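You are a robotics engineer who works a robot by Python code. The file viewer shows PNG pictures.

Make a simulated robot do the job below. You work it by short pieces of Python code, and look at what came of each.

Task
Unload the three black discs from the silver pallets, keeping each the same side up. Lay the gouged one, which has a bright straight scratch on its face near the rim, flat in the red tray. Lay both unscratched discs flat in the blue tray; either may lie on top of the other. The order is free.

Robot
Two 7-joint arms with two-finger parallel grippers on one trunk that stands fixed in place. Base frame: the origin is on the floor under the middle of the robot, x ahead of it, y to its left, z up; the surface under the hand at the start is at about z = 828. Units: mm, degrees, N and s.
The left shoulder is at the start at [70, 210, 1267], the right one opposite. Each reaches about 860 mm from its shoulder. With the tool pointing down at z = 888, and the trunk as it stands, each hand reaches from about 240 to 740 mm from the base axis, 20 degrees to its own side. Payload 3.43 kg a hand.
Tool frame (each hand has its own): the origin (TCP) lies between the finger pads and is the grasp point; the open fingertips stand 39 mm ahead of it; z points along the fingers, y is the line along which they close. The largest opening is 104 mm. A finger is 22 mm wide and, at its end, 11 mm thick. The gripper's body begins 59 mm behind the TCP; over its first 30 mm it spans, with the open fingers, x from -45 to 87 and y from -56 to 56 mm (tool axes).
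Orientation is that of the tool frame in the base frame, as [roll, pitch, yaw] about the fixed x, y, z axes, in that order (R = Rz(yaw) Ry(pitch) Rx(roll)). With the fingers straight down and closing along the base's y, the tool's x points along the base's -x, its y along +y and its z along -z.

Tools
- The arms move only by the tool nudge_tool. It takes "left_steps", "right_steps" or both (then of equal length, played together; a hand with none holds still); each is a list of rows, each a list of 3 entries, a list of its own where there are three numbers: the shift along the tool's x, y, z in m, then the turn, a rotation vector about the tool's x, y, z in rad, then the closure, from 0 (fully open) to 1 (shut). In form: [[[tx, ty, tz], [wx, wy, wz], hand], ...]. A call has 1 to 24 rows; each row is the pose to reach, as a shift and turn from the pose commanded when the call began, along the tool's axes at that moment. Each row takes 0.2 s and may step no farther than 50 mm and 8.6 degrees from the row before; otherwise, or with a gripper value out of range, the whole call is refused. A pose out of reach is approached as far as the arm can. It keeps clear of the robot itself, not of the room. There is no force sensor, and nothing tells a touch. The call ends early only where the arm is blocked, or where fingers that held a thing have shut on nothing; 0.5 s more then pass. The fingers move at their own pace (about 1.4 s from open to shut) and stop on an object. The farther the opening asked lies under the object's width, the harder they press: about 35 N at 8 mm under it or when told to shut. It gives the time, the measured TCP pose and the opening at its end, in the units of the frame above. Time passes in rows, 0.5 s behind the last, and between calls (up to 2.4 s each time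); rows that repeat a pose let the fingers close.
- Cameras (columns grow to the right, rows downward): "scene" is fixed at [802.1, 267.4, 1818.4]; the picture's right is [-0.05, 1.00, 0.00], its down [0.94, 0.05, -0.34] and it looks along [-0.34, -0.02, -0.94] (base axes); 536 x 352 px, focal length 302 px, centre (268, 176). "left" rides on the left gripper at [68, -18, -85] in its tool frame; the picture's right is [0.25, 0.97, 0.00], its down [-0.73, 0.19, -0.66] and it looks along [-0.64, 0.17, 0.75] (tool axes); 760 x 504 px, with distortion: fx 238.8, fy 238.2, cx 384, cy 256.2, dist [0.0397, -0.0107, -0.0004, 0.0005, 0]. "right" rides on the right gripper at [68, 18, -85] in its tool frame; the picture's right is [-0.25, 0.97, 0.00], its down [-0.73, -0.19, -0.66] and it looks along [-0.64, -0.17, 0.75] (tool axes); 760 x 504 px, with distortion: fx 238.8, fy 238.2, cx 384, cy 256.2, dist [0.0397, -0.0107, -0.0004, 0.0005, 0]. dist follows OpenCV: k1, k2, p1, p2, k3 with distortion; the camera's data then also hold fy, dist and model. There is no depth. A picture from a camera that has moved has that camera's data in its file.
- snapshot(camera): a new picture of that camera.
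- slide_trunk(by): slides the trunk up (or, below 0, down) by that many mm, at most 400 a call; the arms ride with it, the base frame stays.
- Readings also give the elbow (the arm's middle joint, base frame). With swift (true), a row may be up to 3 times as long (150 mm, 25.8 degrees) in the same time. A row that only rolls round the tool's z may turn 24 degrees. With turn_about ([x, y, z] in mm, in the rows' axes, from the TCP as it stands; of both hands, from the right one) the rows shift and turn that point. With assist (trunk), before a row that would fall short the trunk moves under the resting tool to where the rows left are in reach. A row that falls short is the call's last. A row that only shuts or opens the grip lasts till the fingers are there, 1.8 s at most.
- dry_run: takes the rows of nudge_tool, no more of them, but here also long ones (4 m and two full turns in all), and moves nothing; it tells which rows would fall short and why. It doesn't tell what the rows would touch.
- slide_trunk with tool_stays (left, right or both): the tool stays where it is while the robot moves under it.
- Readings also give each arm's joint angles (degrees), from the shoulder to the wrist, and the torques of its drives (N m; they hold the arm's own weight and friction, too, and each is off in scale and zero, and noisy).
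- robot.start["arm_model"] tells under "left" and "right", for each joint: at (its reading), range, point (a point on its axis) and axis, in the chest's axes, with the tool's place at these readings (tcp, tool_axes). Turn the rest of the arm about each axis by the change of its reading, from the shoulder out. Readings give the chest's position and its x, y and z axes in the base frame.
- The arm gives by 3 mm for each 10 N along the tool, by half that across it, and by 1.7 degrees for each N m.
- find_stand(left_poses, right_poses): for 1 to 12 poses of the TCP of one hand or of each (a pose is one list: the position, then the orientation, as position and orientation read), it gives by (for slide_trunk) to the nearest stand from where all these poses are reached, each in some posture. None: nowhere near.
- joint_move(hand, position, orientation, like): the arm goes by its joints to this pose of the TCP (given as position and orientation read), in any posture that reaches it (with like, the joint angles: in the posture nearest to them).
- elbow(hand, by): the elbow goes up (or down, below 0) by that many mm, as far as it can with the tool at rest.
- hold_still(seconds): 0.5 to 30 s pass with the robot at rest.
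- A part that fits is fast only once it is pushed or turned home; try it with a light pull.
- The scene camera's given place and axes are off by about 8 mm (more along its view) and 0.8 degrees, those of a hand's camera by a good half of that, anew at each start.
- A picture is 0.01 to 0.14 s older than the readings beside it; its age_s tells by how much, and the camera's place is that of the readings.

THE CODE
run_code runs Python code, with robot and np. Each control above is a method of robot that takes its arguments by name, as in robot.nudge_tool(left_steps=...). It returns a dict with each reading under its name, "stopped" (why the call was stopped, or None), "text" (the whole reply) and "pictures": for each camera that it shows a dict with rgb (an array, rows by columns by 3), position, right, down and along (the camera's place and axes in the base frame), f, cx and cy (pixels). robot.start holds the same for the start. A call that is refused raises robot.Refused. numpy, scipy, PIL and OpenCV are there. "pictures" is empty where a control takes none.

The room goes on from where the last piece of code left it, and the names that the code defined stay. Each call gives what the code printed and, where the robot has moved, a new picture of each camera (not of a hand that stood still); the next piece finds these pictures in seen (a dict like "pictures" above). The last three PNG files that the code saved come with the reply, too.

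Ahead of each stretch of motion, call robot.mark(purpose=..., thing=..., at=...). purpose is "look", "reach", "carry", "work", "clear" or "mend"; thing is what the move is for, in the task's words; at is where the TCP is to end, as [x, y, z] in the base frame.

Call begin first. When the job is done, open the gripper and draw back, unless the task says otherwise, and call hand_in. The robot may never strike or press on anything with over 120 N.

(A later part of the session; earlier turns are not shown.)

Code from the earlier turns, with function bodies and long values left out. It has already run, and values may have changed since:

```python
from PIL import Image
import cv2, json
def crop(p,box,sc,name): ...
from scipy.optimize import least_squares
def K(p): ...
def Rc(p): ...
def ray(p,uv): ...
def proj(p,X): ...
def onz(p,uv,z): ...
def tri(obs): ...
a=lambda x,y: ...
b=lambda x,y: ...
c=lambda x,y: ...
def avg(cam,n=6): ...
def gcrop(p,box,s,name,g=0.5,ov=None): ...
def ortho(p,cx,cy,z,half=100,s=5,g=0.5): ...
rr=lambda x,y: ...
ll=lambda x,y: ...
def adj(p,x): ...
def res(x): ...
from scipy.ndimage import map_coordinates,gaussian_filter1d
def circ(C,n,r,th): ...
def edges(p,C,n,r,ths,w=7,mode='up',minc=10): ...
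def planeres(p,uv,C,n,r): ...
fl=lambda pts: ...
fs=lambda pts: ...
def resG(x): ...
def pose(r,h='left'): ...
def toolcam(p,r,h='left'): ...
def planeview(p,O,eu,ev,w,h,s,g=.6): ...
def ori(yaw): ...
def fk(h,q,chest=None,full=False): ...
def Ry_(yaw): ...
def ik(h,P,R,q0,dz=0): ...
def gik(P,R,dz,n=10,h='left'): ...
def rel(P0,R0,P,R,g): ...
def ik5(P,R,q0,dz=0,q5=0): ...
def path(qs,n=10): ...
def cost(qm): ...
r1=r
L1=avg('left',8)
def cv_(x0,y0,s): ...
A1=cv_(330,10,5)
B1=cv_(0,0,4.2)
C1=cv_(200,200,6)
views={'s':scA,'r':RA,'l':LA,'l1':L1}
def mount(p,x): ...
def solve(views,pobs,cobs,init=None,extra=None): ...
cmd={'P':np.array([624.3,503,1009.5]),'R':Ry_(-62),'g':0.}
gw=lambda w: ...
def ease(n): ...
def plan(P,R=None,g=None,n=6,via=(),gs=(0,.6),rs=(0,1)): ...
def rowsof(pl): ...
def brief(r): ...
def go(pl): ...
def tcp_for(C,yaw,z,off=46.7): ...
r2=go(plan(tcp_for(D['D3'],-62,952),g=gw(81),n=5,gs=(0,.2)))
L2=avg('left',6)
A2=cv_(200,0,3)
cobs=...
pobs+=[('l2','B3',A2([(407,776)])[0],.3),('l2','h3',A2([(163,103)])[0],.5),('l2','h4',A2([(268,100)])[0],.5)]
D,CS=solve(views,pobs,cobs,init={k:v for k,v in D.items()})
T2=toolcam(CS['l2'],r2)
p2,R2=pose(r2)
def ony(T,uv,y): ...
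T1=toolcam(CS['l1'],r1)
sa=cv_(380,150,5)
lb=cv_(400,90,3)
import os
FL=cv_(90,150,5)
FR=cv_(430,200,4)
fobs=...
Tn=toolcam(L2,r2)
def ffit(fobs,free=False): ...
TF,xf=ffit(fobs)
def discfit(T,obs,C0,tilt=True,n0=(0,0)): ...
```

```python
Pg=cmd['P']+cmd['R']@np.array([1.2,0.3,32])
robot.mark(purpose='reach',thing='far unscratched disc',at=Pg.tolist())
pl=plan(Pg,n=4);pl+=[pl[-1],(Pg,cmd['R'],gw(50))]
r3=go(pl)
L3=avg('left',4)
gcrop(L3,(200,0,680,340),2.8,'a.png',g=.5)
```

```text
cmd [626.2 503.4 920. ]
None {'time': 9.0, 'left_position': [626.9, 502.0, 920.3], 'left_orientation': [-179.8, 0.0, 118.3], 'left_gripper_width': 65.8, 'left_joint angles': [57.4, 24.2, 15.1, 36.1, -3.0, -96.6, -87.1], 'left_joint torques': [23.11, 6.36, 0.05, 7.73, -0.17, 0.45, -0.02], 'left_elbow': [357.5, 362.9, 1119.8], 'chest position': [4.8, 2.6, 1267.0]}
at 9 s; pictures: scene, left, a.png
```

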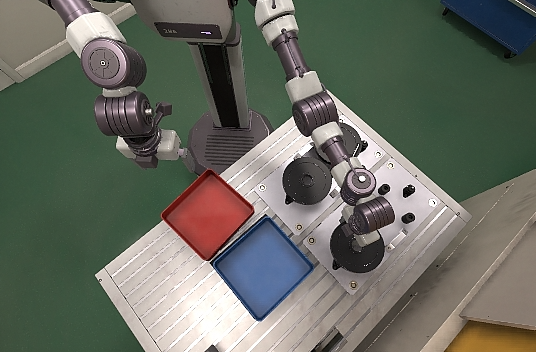

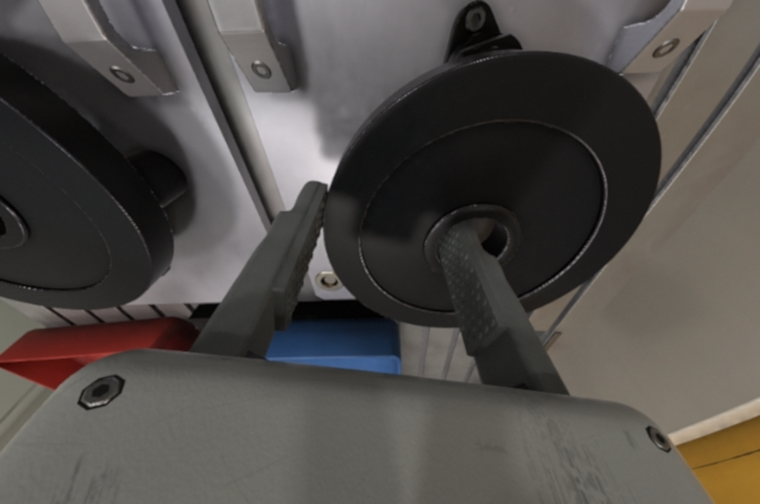

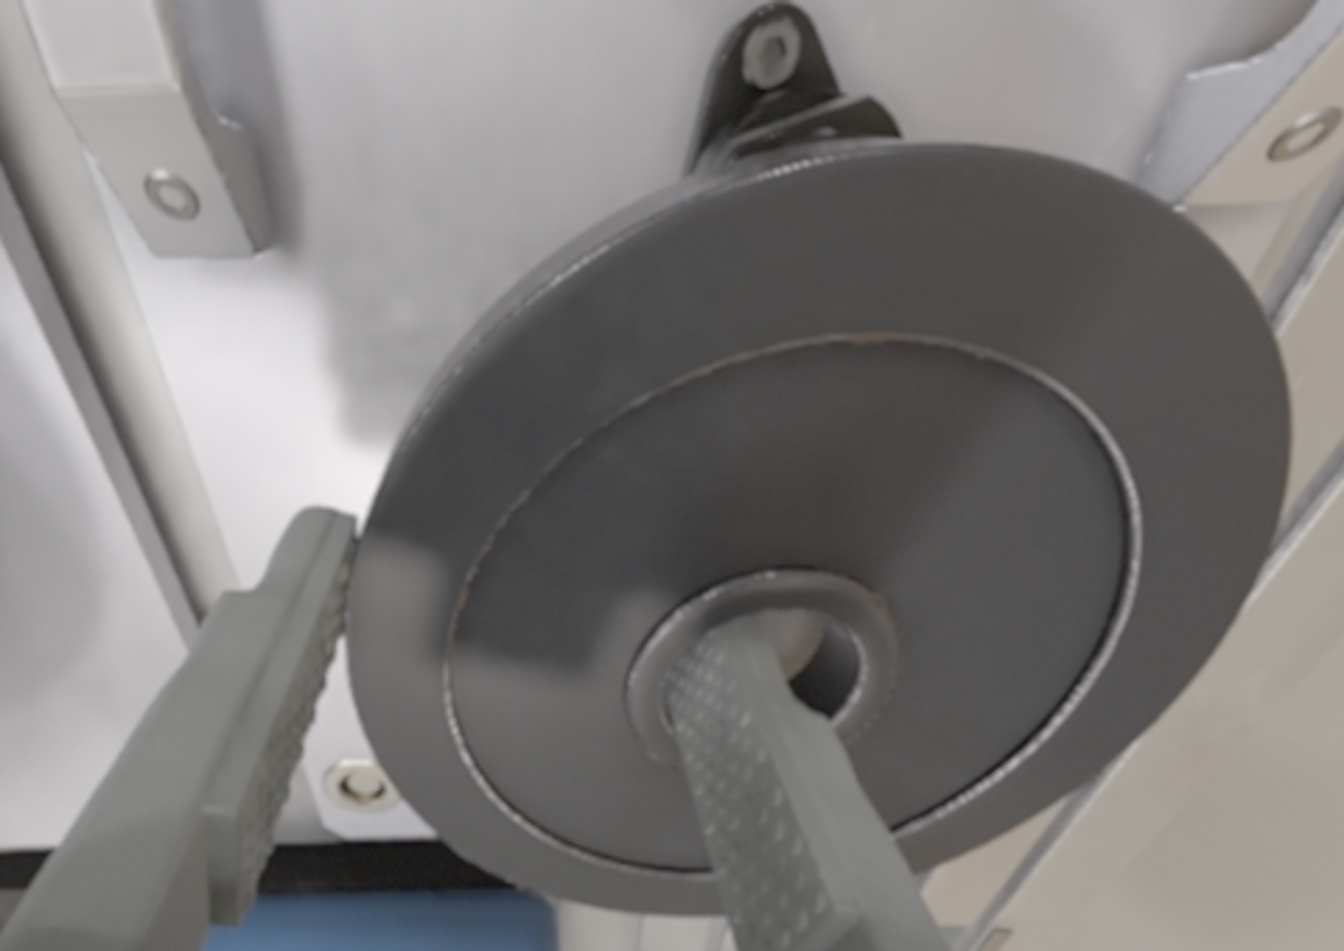

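```python
A3=cv_(200,0,2.8)
o3=[('g',A3([(860,340),(750,355),(660,395),(570,455),(490,545),(452,640),(452,720),(495,805),(560,850),(650,871),(950,808),(1010,768),(1090,675),(1135,540),(1100,430),(985,355)])),
('o',A3([(940,143),(1080,163),(1200,230),(1275,340),(1290,440),(1250,600),(1170,715),(1050,805),(660,914),(530,892),(410,815),(350,680),(365,530),(450,380),(580,265),(790,170)])),
('h',A3([(772,573),(705,598),(645,655),(629,700),(897,670),(870,595)]))]
x3=discfit(TF,o3,[0,47,20])
print('tip',ony(TF,A3([(356,517)])[0],-34.4),'rear',ony(TF,A3([(240,812)])[0],-34.4))
def linepl(p,u,v):
    n=np.cross(ray(p,u),ray(p,v));n/=np.linalg.norm(n);return n,n@p['position']
print('floor b3',tri([(CS['l1'],C1([(1160,888)])[0]),(CS['l'],ll(943,902)),(CS['s'],c(596,833))]))
print('floor b2',tri([(CS['r'],rr(920,507)),(CS['l'],ll(1133,826)),(CS['s'],c(846,583))]))
print('floor b4',tri([(CS['l1'],C1([(540,903)])[0]),(CS['s'],c(388,574))]))
print('red floor r1',tri([(CS['r'],rr(66,488)),(CS['l'],ll(163,412)),(CS['s'],c(127,335))]))
print('red floor r4',tri([(CS['r'],rr(212,17)),(CS['s'],c(350,123))]))
def grid(im,cx,cy,half,s,step=50):
    im=im.copy()
    for v in range(-1000,1500,step):
        if abs(v-cx)<half: k=int((v-cx+half)*s);cv2.line(im,(0,k),(im.shape[1],k),(255,255,0),1);cv2.putText(im,str(v),(2,k-2),0,.4,(0,0,0),1)
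        if abs(v-cy)<half: k=int((v-cy+half)*s);cv2.line(im,(k,0),(k,im.shape[0]),(255,255,0),1);cv2.putText(im,str(v),(k+2,12),0,.4,(0,0,0),1)
    return im
def show(v,cx,cy,z,h=175,s=1.4):
    im=grid(ortho(CS[v],cx,cy,z,half=h,s=s,g=.7),cx,cy,h,s);cv2.circle(im,(int(h*s),int(h*s)),int(80*s),(0,255,0),1);return im
Image.fromarray(np.vstack([np.hstack([show(v,742,249,z) for v in('s','r','l1')]) for z in(894,856)])).save('a.png')
Image.fromarray(np.vstack([np.hstack([show(v,585,58,z) for v in('s','r','l')]) for z in(871,834)])).save('b.png')
```

```text
disc [ 0.9 46.5 19.5] tilt [ 0.14 -0.33] res 0.41 40
tip [ 10.25014031 -34.4         33.63293787] rear [  8.36669532 -34.4        -34.27745507]
floor b3 (array([882., 244., 860.]), array([2.1, 0.8, 1.5]))
floor b2 (array([733.1, 376.2, 878. ]), array([6.1, 7.8, 8.3]))
floor b4 (array([742.8, 107.2, 861. ]), array([1.3, 1.3]))
red floor r1 (array([603.2, -82.7, 837.8]), array([4.2, 2.6, 2.8]))
red floor r4 (array([445.7,  45.8, 841.5]), array([0.8, 0.8]))
at 9 s; pictures: a.png, b.png
```

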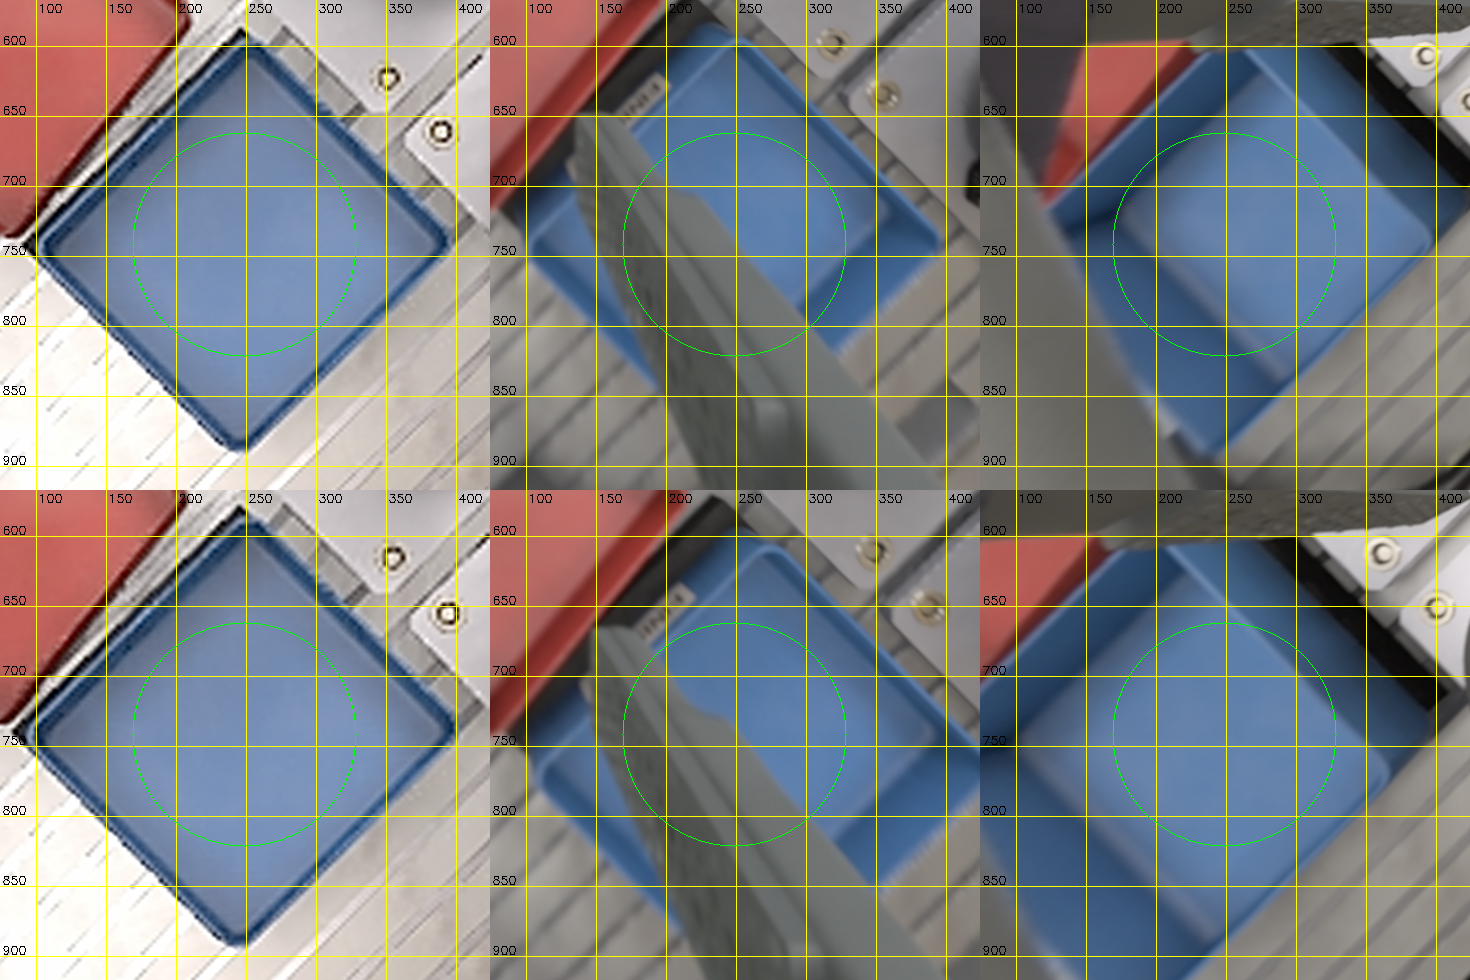

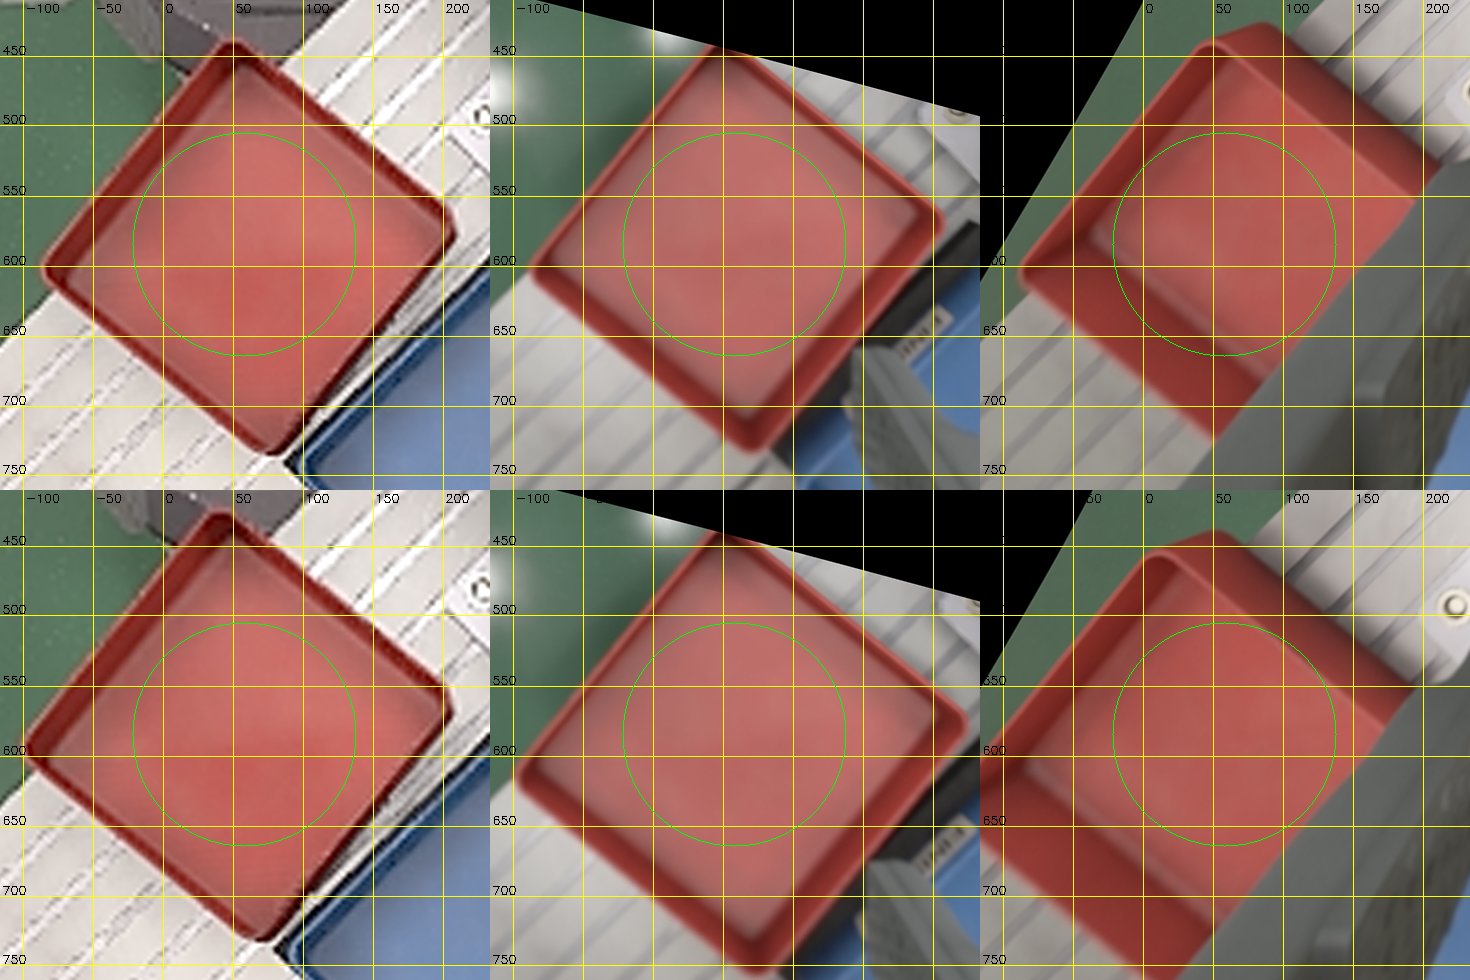

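```python
Pb=tcp_for((739,249),-88,894,46.5)
robot.mark(purpose='carry',thing='unscratched disc to the blue tray',at=Pb.tolist())
r4=go(plan(cmd['P']+[0,0,45],n=6))
L4=avg('left',4)
def autodisc(T,p,C,n=(0,0),name=None,skip=None):
    T=dict(T);T['rgb']=p['rgb'];x=np.r_[C,n].astype(float)
    for w in(6,3):
        N=[x[3],x[4],1]
        eo=edges(T,x[:3],N,79.5,np.r_[20:140:3,185:260:3],w=w,minc=6)
        eg=edges(T,x[:3],N,60.4,np.r_[-170:140:3],w=w,mode='line',minc=4)
        x=discfit(T,[(t,e) for t,e in(('o',eo),('g',eg)) if len(e)],x[:3],n0=x[3:])
    if name:gcrop(p,(200,0,680,380),2.6,name,g=.5,ov=[(eo,(255,0,0)),(eg,(0,255,0))])
    return x
autodisc(TF,L3,x3[:3]);x4=autodisc(TF,L4,x3[:3],name='a.png')
```

```text
cmd [626.2 503.4 965. ]
None {'time': 11.0, 'left_position': [624.6, 503.0, 966.7], 'left_orientation': [-179.7, -0.1, 118.0], 'left_gripper_width': 65.4, 'left_joint angles': [58.0, 24.2, 15.5, 44.0, -3.9, -105.0, -86.6], 'left_joint torques': [26.74, 7.52, 0.19, 10.31, -0.03, 0.3, 0.13], 'left_elbow': [359.1, 364.5, 1120.1], 'chest position': [8.8, 3.0, 1267.7]}
disc [ 0.8 46.3 19.7] tilt [0.26 0.23] res 0.4 140
disc [ 0.9 46.5 19.7] tilt [0.2  0.16] res 0.41 131
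disc [ 0.9 46.3 19.7] tilt [0.2  0.19] res 0.39 139
disc [ 0.9 46.4 19.7] tilt [0.19 0.12] res 0.37 133
at 11 s; pictures: scene, left, a.png
```

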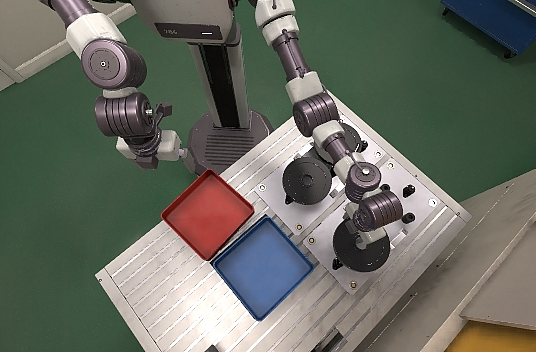

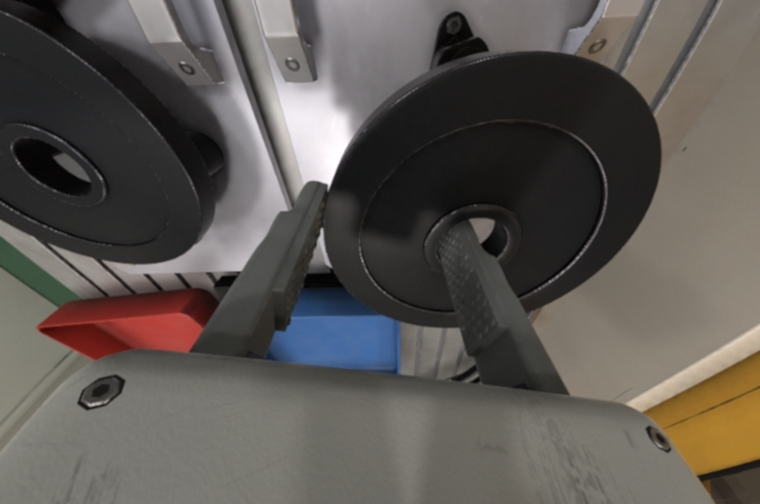

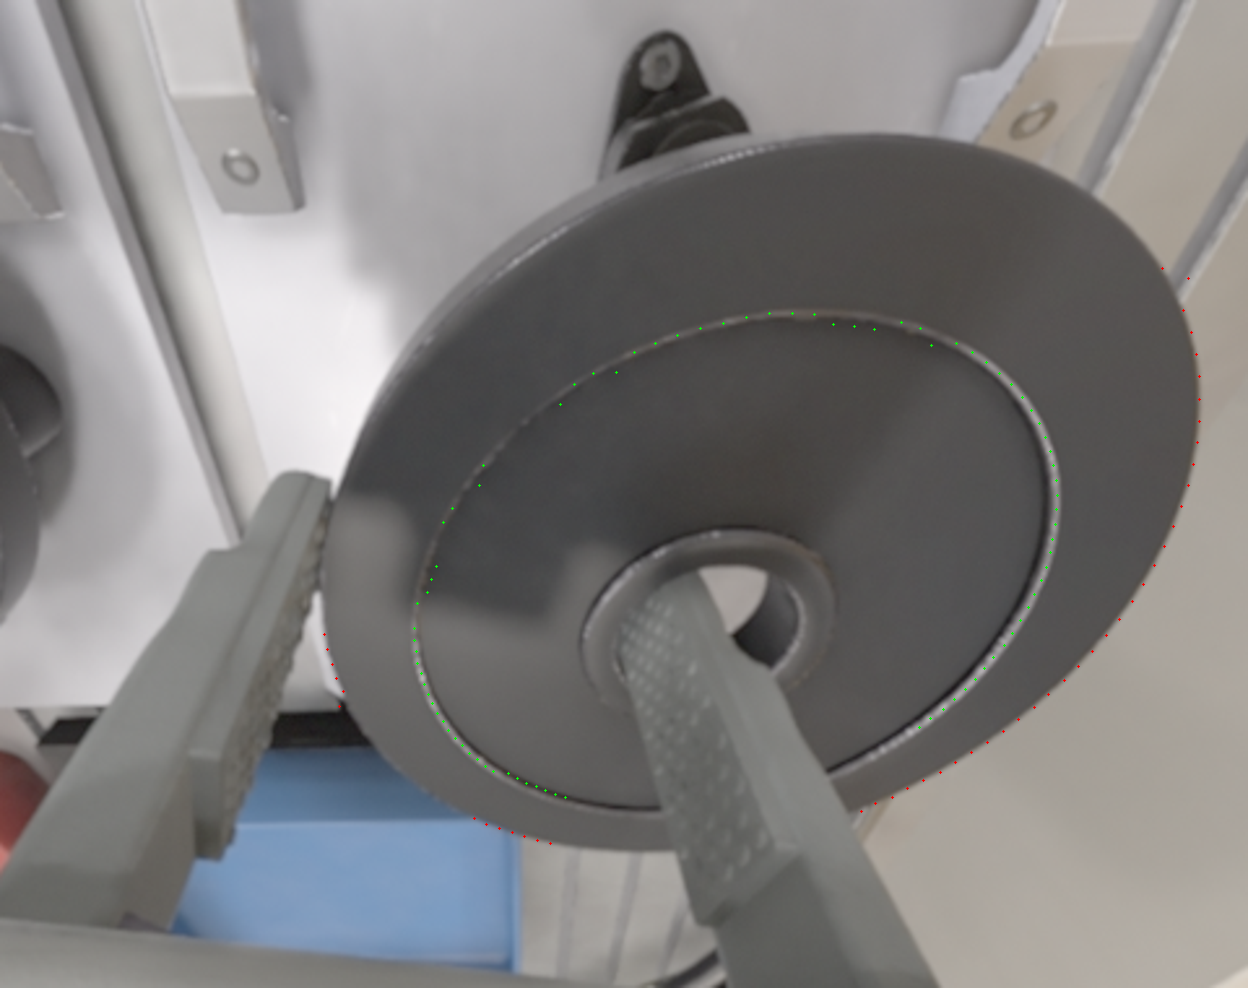

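```python
pl=plan(Pb+[0,0,14],Ry_(-88),n=16,via=[(670,390,972),Pb+[0,0,78],Pb+[0,0,40]],rs=(0,.75))
print([p[0].round().tolist() for p in pl])
print(robot.dry_run(left_steps=rowsof(pl+[(Pb-[0,0,4],Ry_(-88),cmd['g'])]))['text'])
r5=go(pl)
L5=avg('left',4);R5=avg('right',4);S5=avg('scene',4)
gcrop(L5,(100,0,760,400),2,'a.png',g=.6)
gcrop(R5,(440,40,700,280),4.5,'b.png',g=.6)
```

```text
[[627.0, 501.0, 965.0], [631.0, 492.0, 966.0], [636.0, 478.0, 966.0], [642.0, 460.0, 968.0], [650.0, 437.0, 969.0], [659.0, 411.0, 970.0], [667.0, 383.0, 971.0], [675.0, 353.0, 972.0], [681.0, 322.0, 972.0], [685.0, 293.0, 971.0], [690.0, 266.0, 967.0], [693.0, 247.0, 954.0], [693.0, 247.0, 935.0], [693.0, 247.0, 920.0], [693.0, 247.0, 911.0], [693.0, 247.0, 908.0]]
every row is in reach
cmd [692.5 247.4 908. ]
None {'time': 14.7, 'left_position': [692.6, 247.0, 909.0], 'left_orientation': [-179.9, 0.1, 92.0], 'left_gripper_width': 65.4, 'left_joint angles': [57.9, 3.5, 3.6, 39.5, -9.5, -97.2, -83.3], 'left_joint torques': [29.94, 1.52, 0.04, 9.89, 0.0, 0.43, 0.05], 'left_elbow': [384.6, 232.9, 1104.9], 'chest position': [7.9, 1.9, 1268.6]}
at 15 s; pictures: scene, left, a.png, b.png
```

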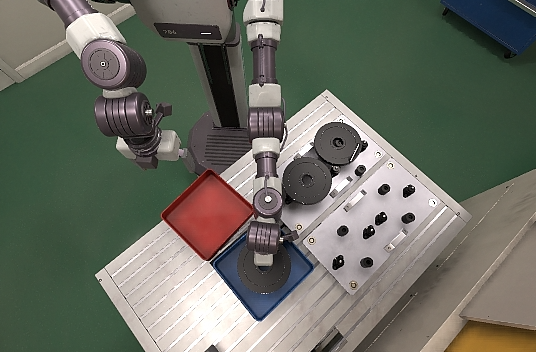

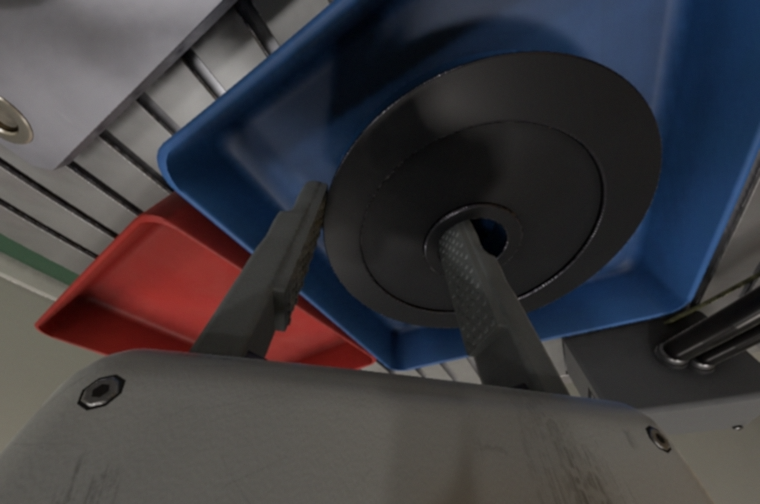

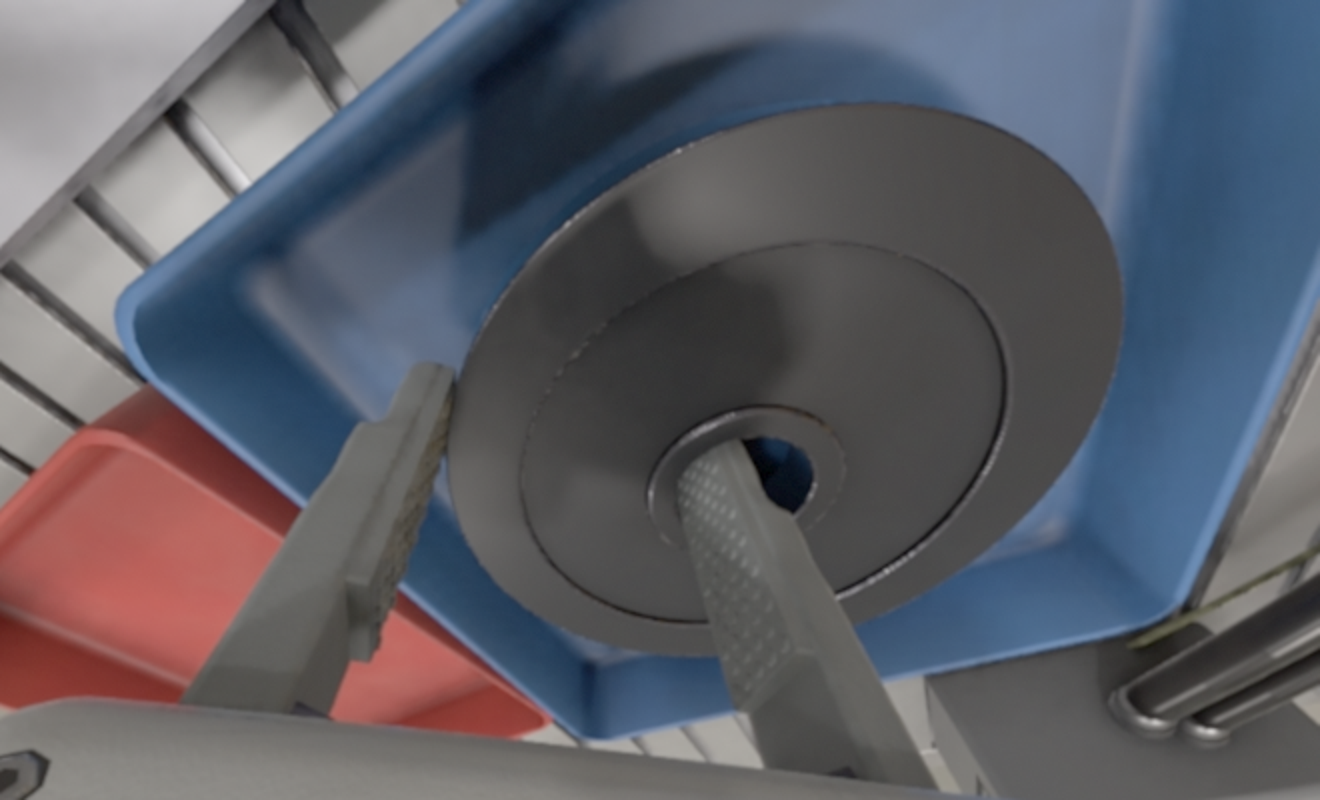

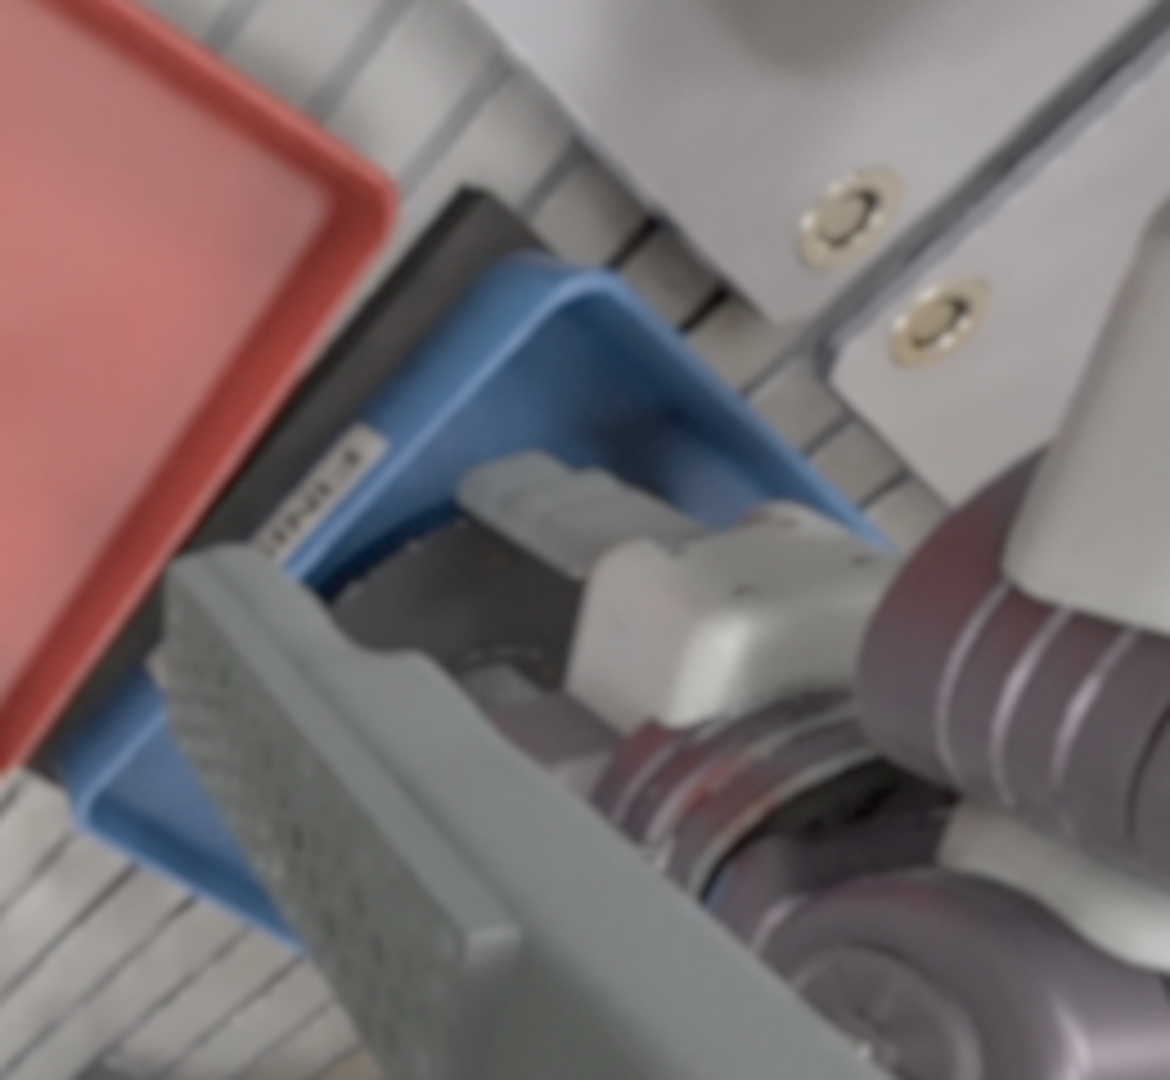

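```python
def wcam(r,p=None):
    P,R=pose(r);q=dict(TF);q['position']=P+R@TF['position']
    for k in('right','down','along'):q[k]=R@TF[k]
    if p is not None:q['rgb']=p['rgb']
    return q
A5=cv_(100,0,2);W5=mount(L5,D['m']);print(W5['position'],wcam(r5)['position'])
u=A5([(238,280),(1075,540),(590,668),(125,310),(1175,610),(592,738)])
print('floor b3',tri([(W5,u[1]),(CS['l1'],C1([(1160,888)])[0])]),tri([(W5,u[1]),(CS['s'],c(596,833))]))
print('floor b4',tri([(W5,u[2]),(CS['l1'],C1([(540,903)])[0])]),tri([(W5,u[2]),(CS['s'],c(388,574))]))
print('floor b1',tri([(W5,u[0]),(CS['s'],c(634,352))]))
print('rim',tri([(W5,u[3]),(CS['s'],c(638,335))]),tri([(W5,u[4]),(CS['s'],c(595,854))]),tri([(W5,u[5]),(CS['s'],c(367,572))]))
for z in(850,855,860): X=onz(W5,u[:3],z);print(z,X.round(),np.linalg.norm(X[0]-X[1]))
for z in(890,894): X=onz(W5,u[3:],z);print(z,X.round(),np.linalg.norm(X[0]-X[1]))
CS['l5']=W5
Image.fromarray(np.vstack([np.hstack([show(v,742,249,z) for v in('s','l5','l1')]) for z in(894,858)])).save('a.png')
```

```text
[670.16878142 314.85495246 991.58429603] [670.42804455 314.78110224 990.09974103]
floor b3 (array([882. , 247.2, 863.4]), array([1.4, 1.4])) (array([880.9, 245.3, 865.3]), array([2.1, 2.1]))
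floor b4 (array([746. ,  97.7, 856.3]), array([1.1, 1.1])) (array([743.8, 107.8, 862.1]), array([0.3, 0.3]))
floor b1 (array([596.8, 250.1, 850.2]), array([0.8, 0.8]))
rim (array([593.3, 253.1, 886.8]), array([1.3, 1.3])) (array([889. , 246.4, 895.5]), array([2.2, 2.2])) (array([745.6, 100.8, 893.6]), array([0.1, 0.1]))
850 [[596. 250. 850.]
 [907. 239. 850.]
 [750.  88. 850.]] 311.4469582662288
855 [[599. 253. 855.]
 [899. 242. 855.]
 [748.  96. 855.]] 300.4483176333013
860 [[601. 255. 860.]
 [890. 244. 860.]
 [745. 104. 860.]] 289.4496770003739
890 [[595. 256. 890.]
 [902. 245. 890.]
 [748.  93. 890.]] 307.8782215988722
894 [[598. 258. 894.]
 [893. 247. 894.]
 [745. 102. 894.]] 295.7551579513429
at 15 s; pictures: a.png
```

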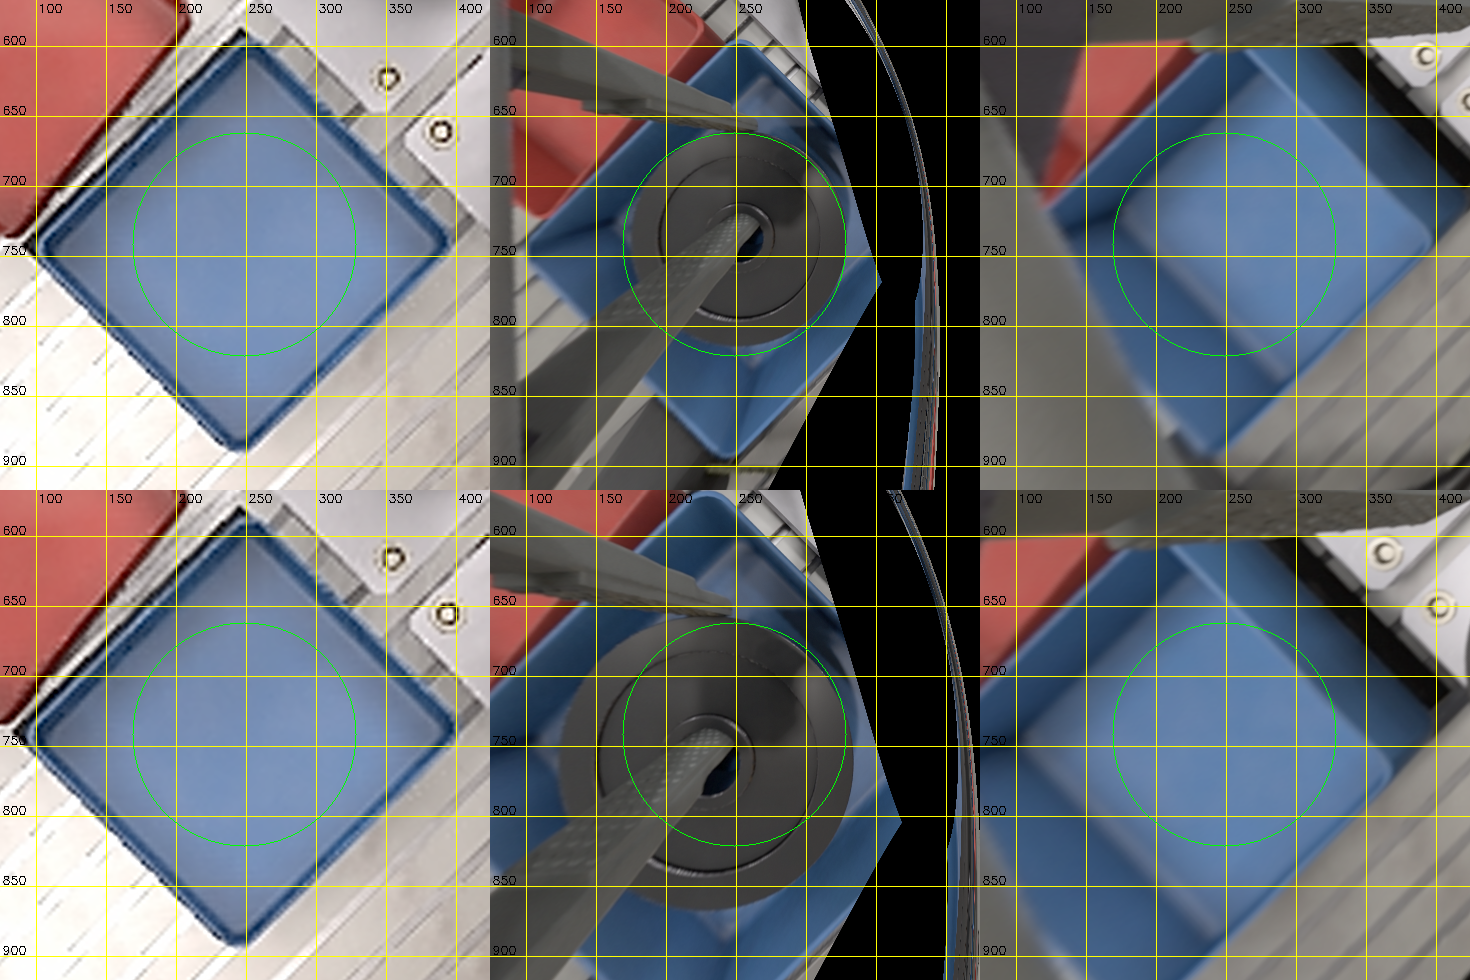

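```python
r6=go(plan(cmd['P']-[0,0,14.5],n=4))
L6=avg('left',3);x6=autodisc(TF,L6,x3[:3]);print(L6['position'],L5['position'])
```

```text
cmd [692.5 247.4 893.5]
None {'time': 16.0, 'left_position': [691.6, 246.6, 894.4], 'left_orientation': [-179.9, 0.1, 92.0], 'left_gripper_width': 65.4, 'left_joint angles': [57.9, 3.6, 3.1, 36.5, -9.3, -94.2, -83.3], 'left_joint torques': [29.46, 0.75, 0.4, 10.46, -0.07, 0.31, 0.11], 'left_elbow': [384.6, 232.9, 1104.9], 'chest position': [8.0, 1.8, 1268.6]}
disc [ 0.4 46.6 21. ] tilt [-0.26  0.85] res 0.78 119
disc [ 0.2 47.  20.7] tilt [0.02 0.42] res 0.78 118
[673.4 311.8 980.4] [671.6 314.4 995.4]
at 16 s; pictures: scene, left
```

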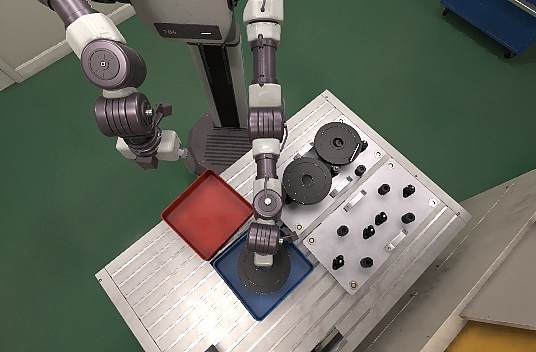

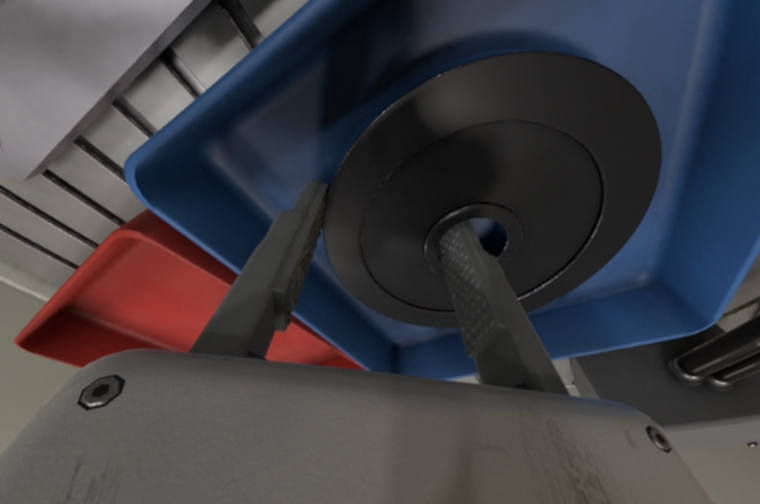

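```python
L6=avg('left',6)
def tview(p,dz):
    q=dict(TF);q['rgb']=p['rgb'];q['position']=TF['position']+[0,0,dz];return q
V5,V6=tview(L5,-14.6),tview(L6,0)
ims=[]
for zf in(41,):
    for V in(V5,V6):
        im=planeview(V,(160,-110,zf),(0,1,0),(-1,0,0),320,320,2,g=.6)
        im=np.clip((im.astype(float)-40)*1.9,0,255).astype(np.uint8)
        cv2.circle(im,(int((46.5+110)*2),int((160-.9)*2)),159,(0,255,0),1)
        for k in range(0,640,80):cv2.line(im,(k,0),(k,8),(255,255,0));cv2.line(im,(0,k),(8,k),(255,255,0))
        ims.append(im)
Image.fromarray(np.hstack(ims)).save('a.png')
gcrop(L6,(100,0,760,400),2,'b.png',g=.6)
for zf in(38,41,44,47):
    out=[]
    for V in(V5,V6):
        g=V['rgb'].mean(2);o_=[]
        for t in(0,5,10,15):
            rs=np.arange(80,125,.1);uv=proj(V,circ((.9,46.5,zf),[0,0,1],rs,np.full(len(rs),t)))
            v=map_coordinates(V['rgb'][...,0],[uv[:,1],uv[:,0]],order=1);d=gaussian_filter1d(v,12,order=1);o_.append(round(rs[np.argmax(d)]-79.5,1))
        out.append(o_)
    print(zf,np.array(out).tolist(),'expected ratio',(zf-19.7)/(zf-19.7+14.6),np.round(np.array(out[1])/out[0],2))
```

```text
38 [[7.6, 6.9, 6.2, 7.0], [4.1, 4.0, 3.7, 4.5]] expected ratio 0.5562310030395137 [0.54 0.58 0.6  0.64]
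41 [[8.3, 7.6, 7.2, 7.5], [4.6, 4.5, 4.4, 5.1]] expected ratio 0.5933147632311978 [0.55 0.59 0.61 0.68]
44 [[8.7, 8.3, 8.0, 7.8], [5.0, 5.0, 5.0, 5.7]] expected ratio 0.6246786632390746 [0.57 0.6  0.62 0.73]
47 [[9.2, 9.0, 8.7, 8.4], [5.4, 5.5, 5.7, 6.3]] expected ratio 0.6515513126491648 [0.59 0.61 0.66 0.75]
at 16 s; pictures: a.png, b.png
```

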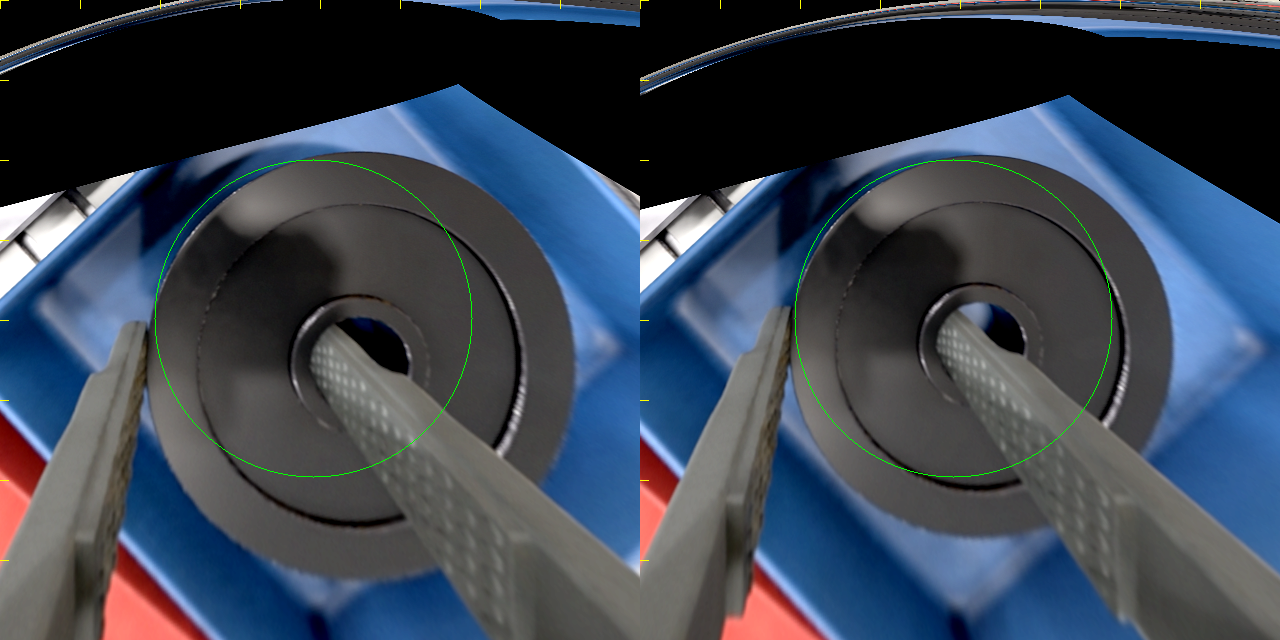

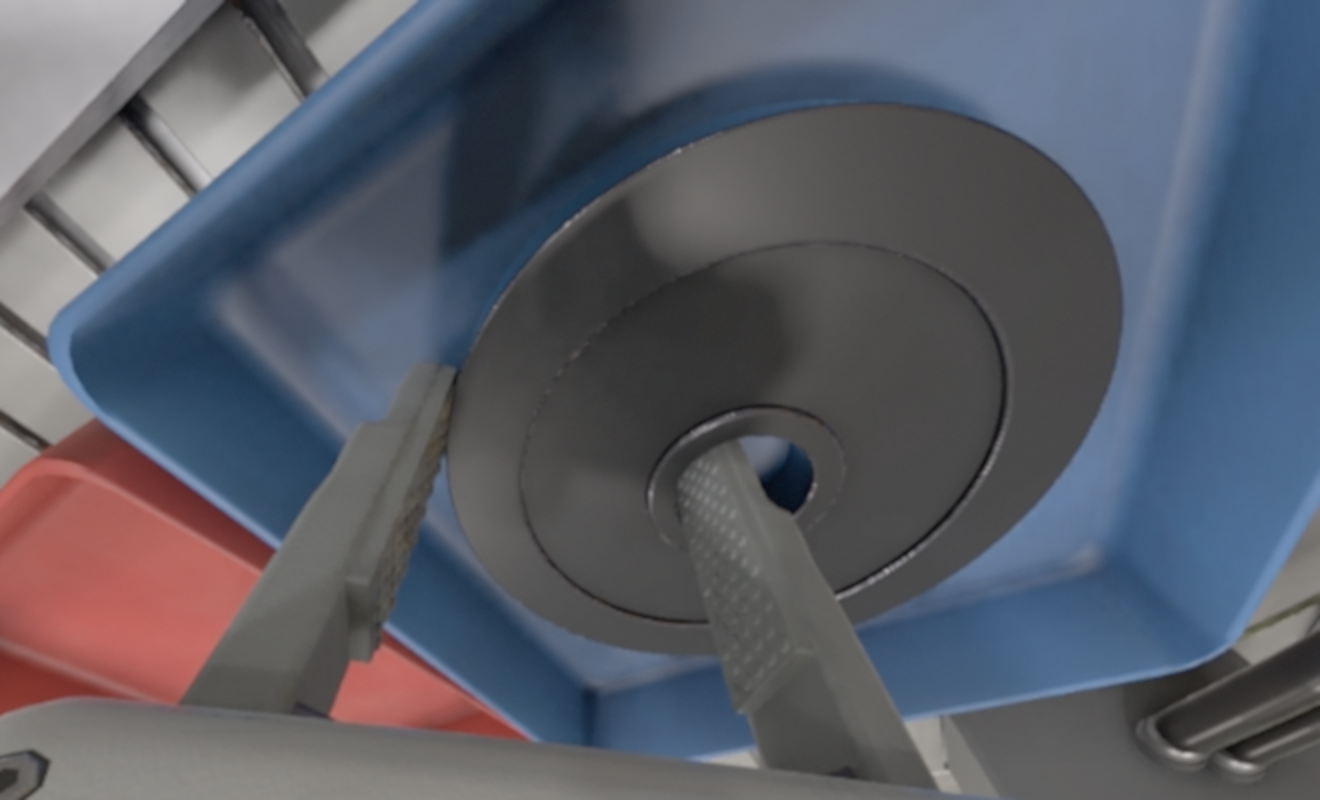

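```python
r7=go(plan(cmd['P']-[0,0,4.5],n=2))
L7=avg('left',3);print(L7['position'])
```

```text
cmd [692.5 247.4 889. ]
None {'time': 16.7, 'left_position': [690.2, 245.1, 892.1], 'left_orientation': [-179.9, 0.1, 92.0], 'left_gripper_width': 65.4, 'left_joint angles': [57.8, 3.5, 2.9, 36.0, -9.2, -93.8, -83.2], 'left_joint torques': [28.44, 0.65, 0.33, 9.19, -0.07, 0.63, 0.1], 'left_elbow': [384.6, 232.9, 1104.9], 'chest position': [7.1, 1.9, 1269.3]}
[671.1 310.9 976.9]
at 17 s; pictures: scene
```

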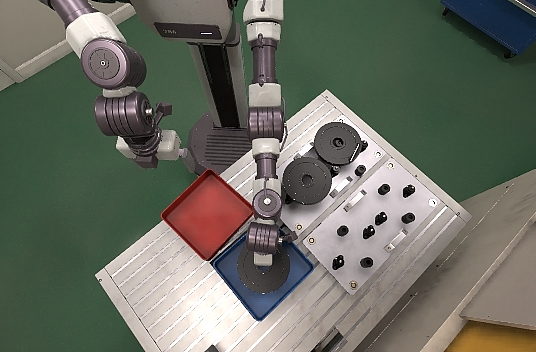

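```python
robot.mark(purpose='clear',thing='unscratched disc in the blue tray',at=(cmd['P']+[0,0,160]).tolist())
r8=go([(cmd['P'],cmd['R'],gw(80))])
L8=avg('left',4);print(L8['position'])
x8=autodisc(TF,L8,x3[:3],name='a.png')
assert 76<r8['left_gripper_width']<84
r9=robot.slide_trunk(by=160);brief(r9)
cmd['P']=cmd['P']+[0,0,160]
```

```text
cmd [692.5 247.4 889. ]
None {'time': 18.1, 'left_position': [691.3, 247.3, 890.0], 'left_orientation': [-179.9, 0.1, 92.0], 'left_gripper_width': 79.9, 'left_joint angles': [58.4, 3.7, 2.9, 34.5, -9.2, -92.9, -83.3], 'left_joint torques': [24.07, 1.24, 0.28, 7.1, -0.09, -0.06, 0.09], 'left_elbow': [385.8, 235.9, 1108.1], 'chest position': [6.4, 1.7, 1267.4]}
[671.9 313.6 975. ]
disc [-0.8 47.3 19.2] tilt [0.18 0.45] res 0.78 123
disc [-0.8 47.2 19.5] tilt [-0.06  0.7 ] res 0.81 112
None {'time': 20.7, 'left_position': [692.0, 246.1, 1049.5], 'left_orientation': [-179.8, 0.1, 92.0], 'left_gripper_width': 79.9, 'left_joint angles': [58.1, 3.1, 2.3, 35.5, -3.6, -93.5, -88.1], 'left_joint torques': [23.75, 1.44, 0.24, 7.29, -0.1, -0.12, 0.1], 'left_elbow': [387.5, 228.2, 1266.3], 'chest position': [8.0, 1.4, 1425.9]}
at 21 s; pictures: scene, right, left, a.png
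```

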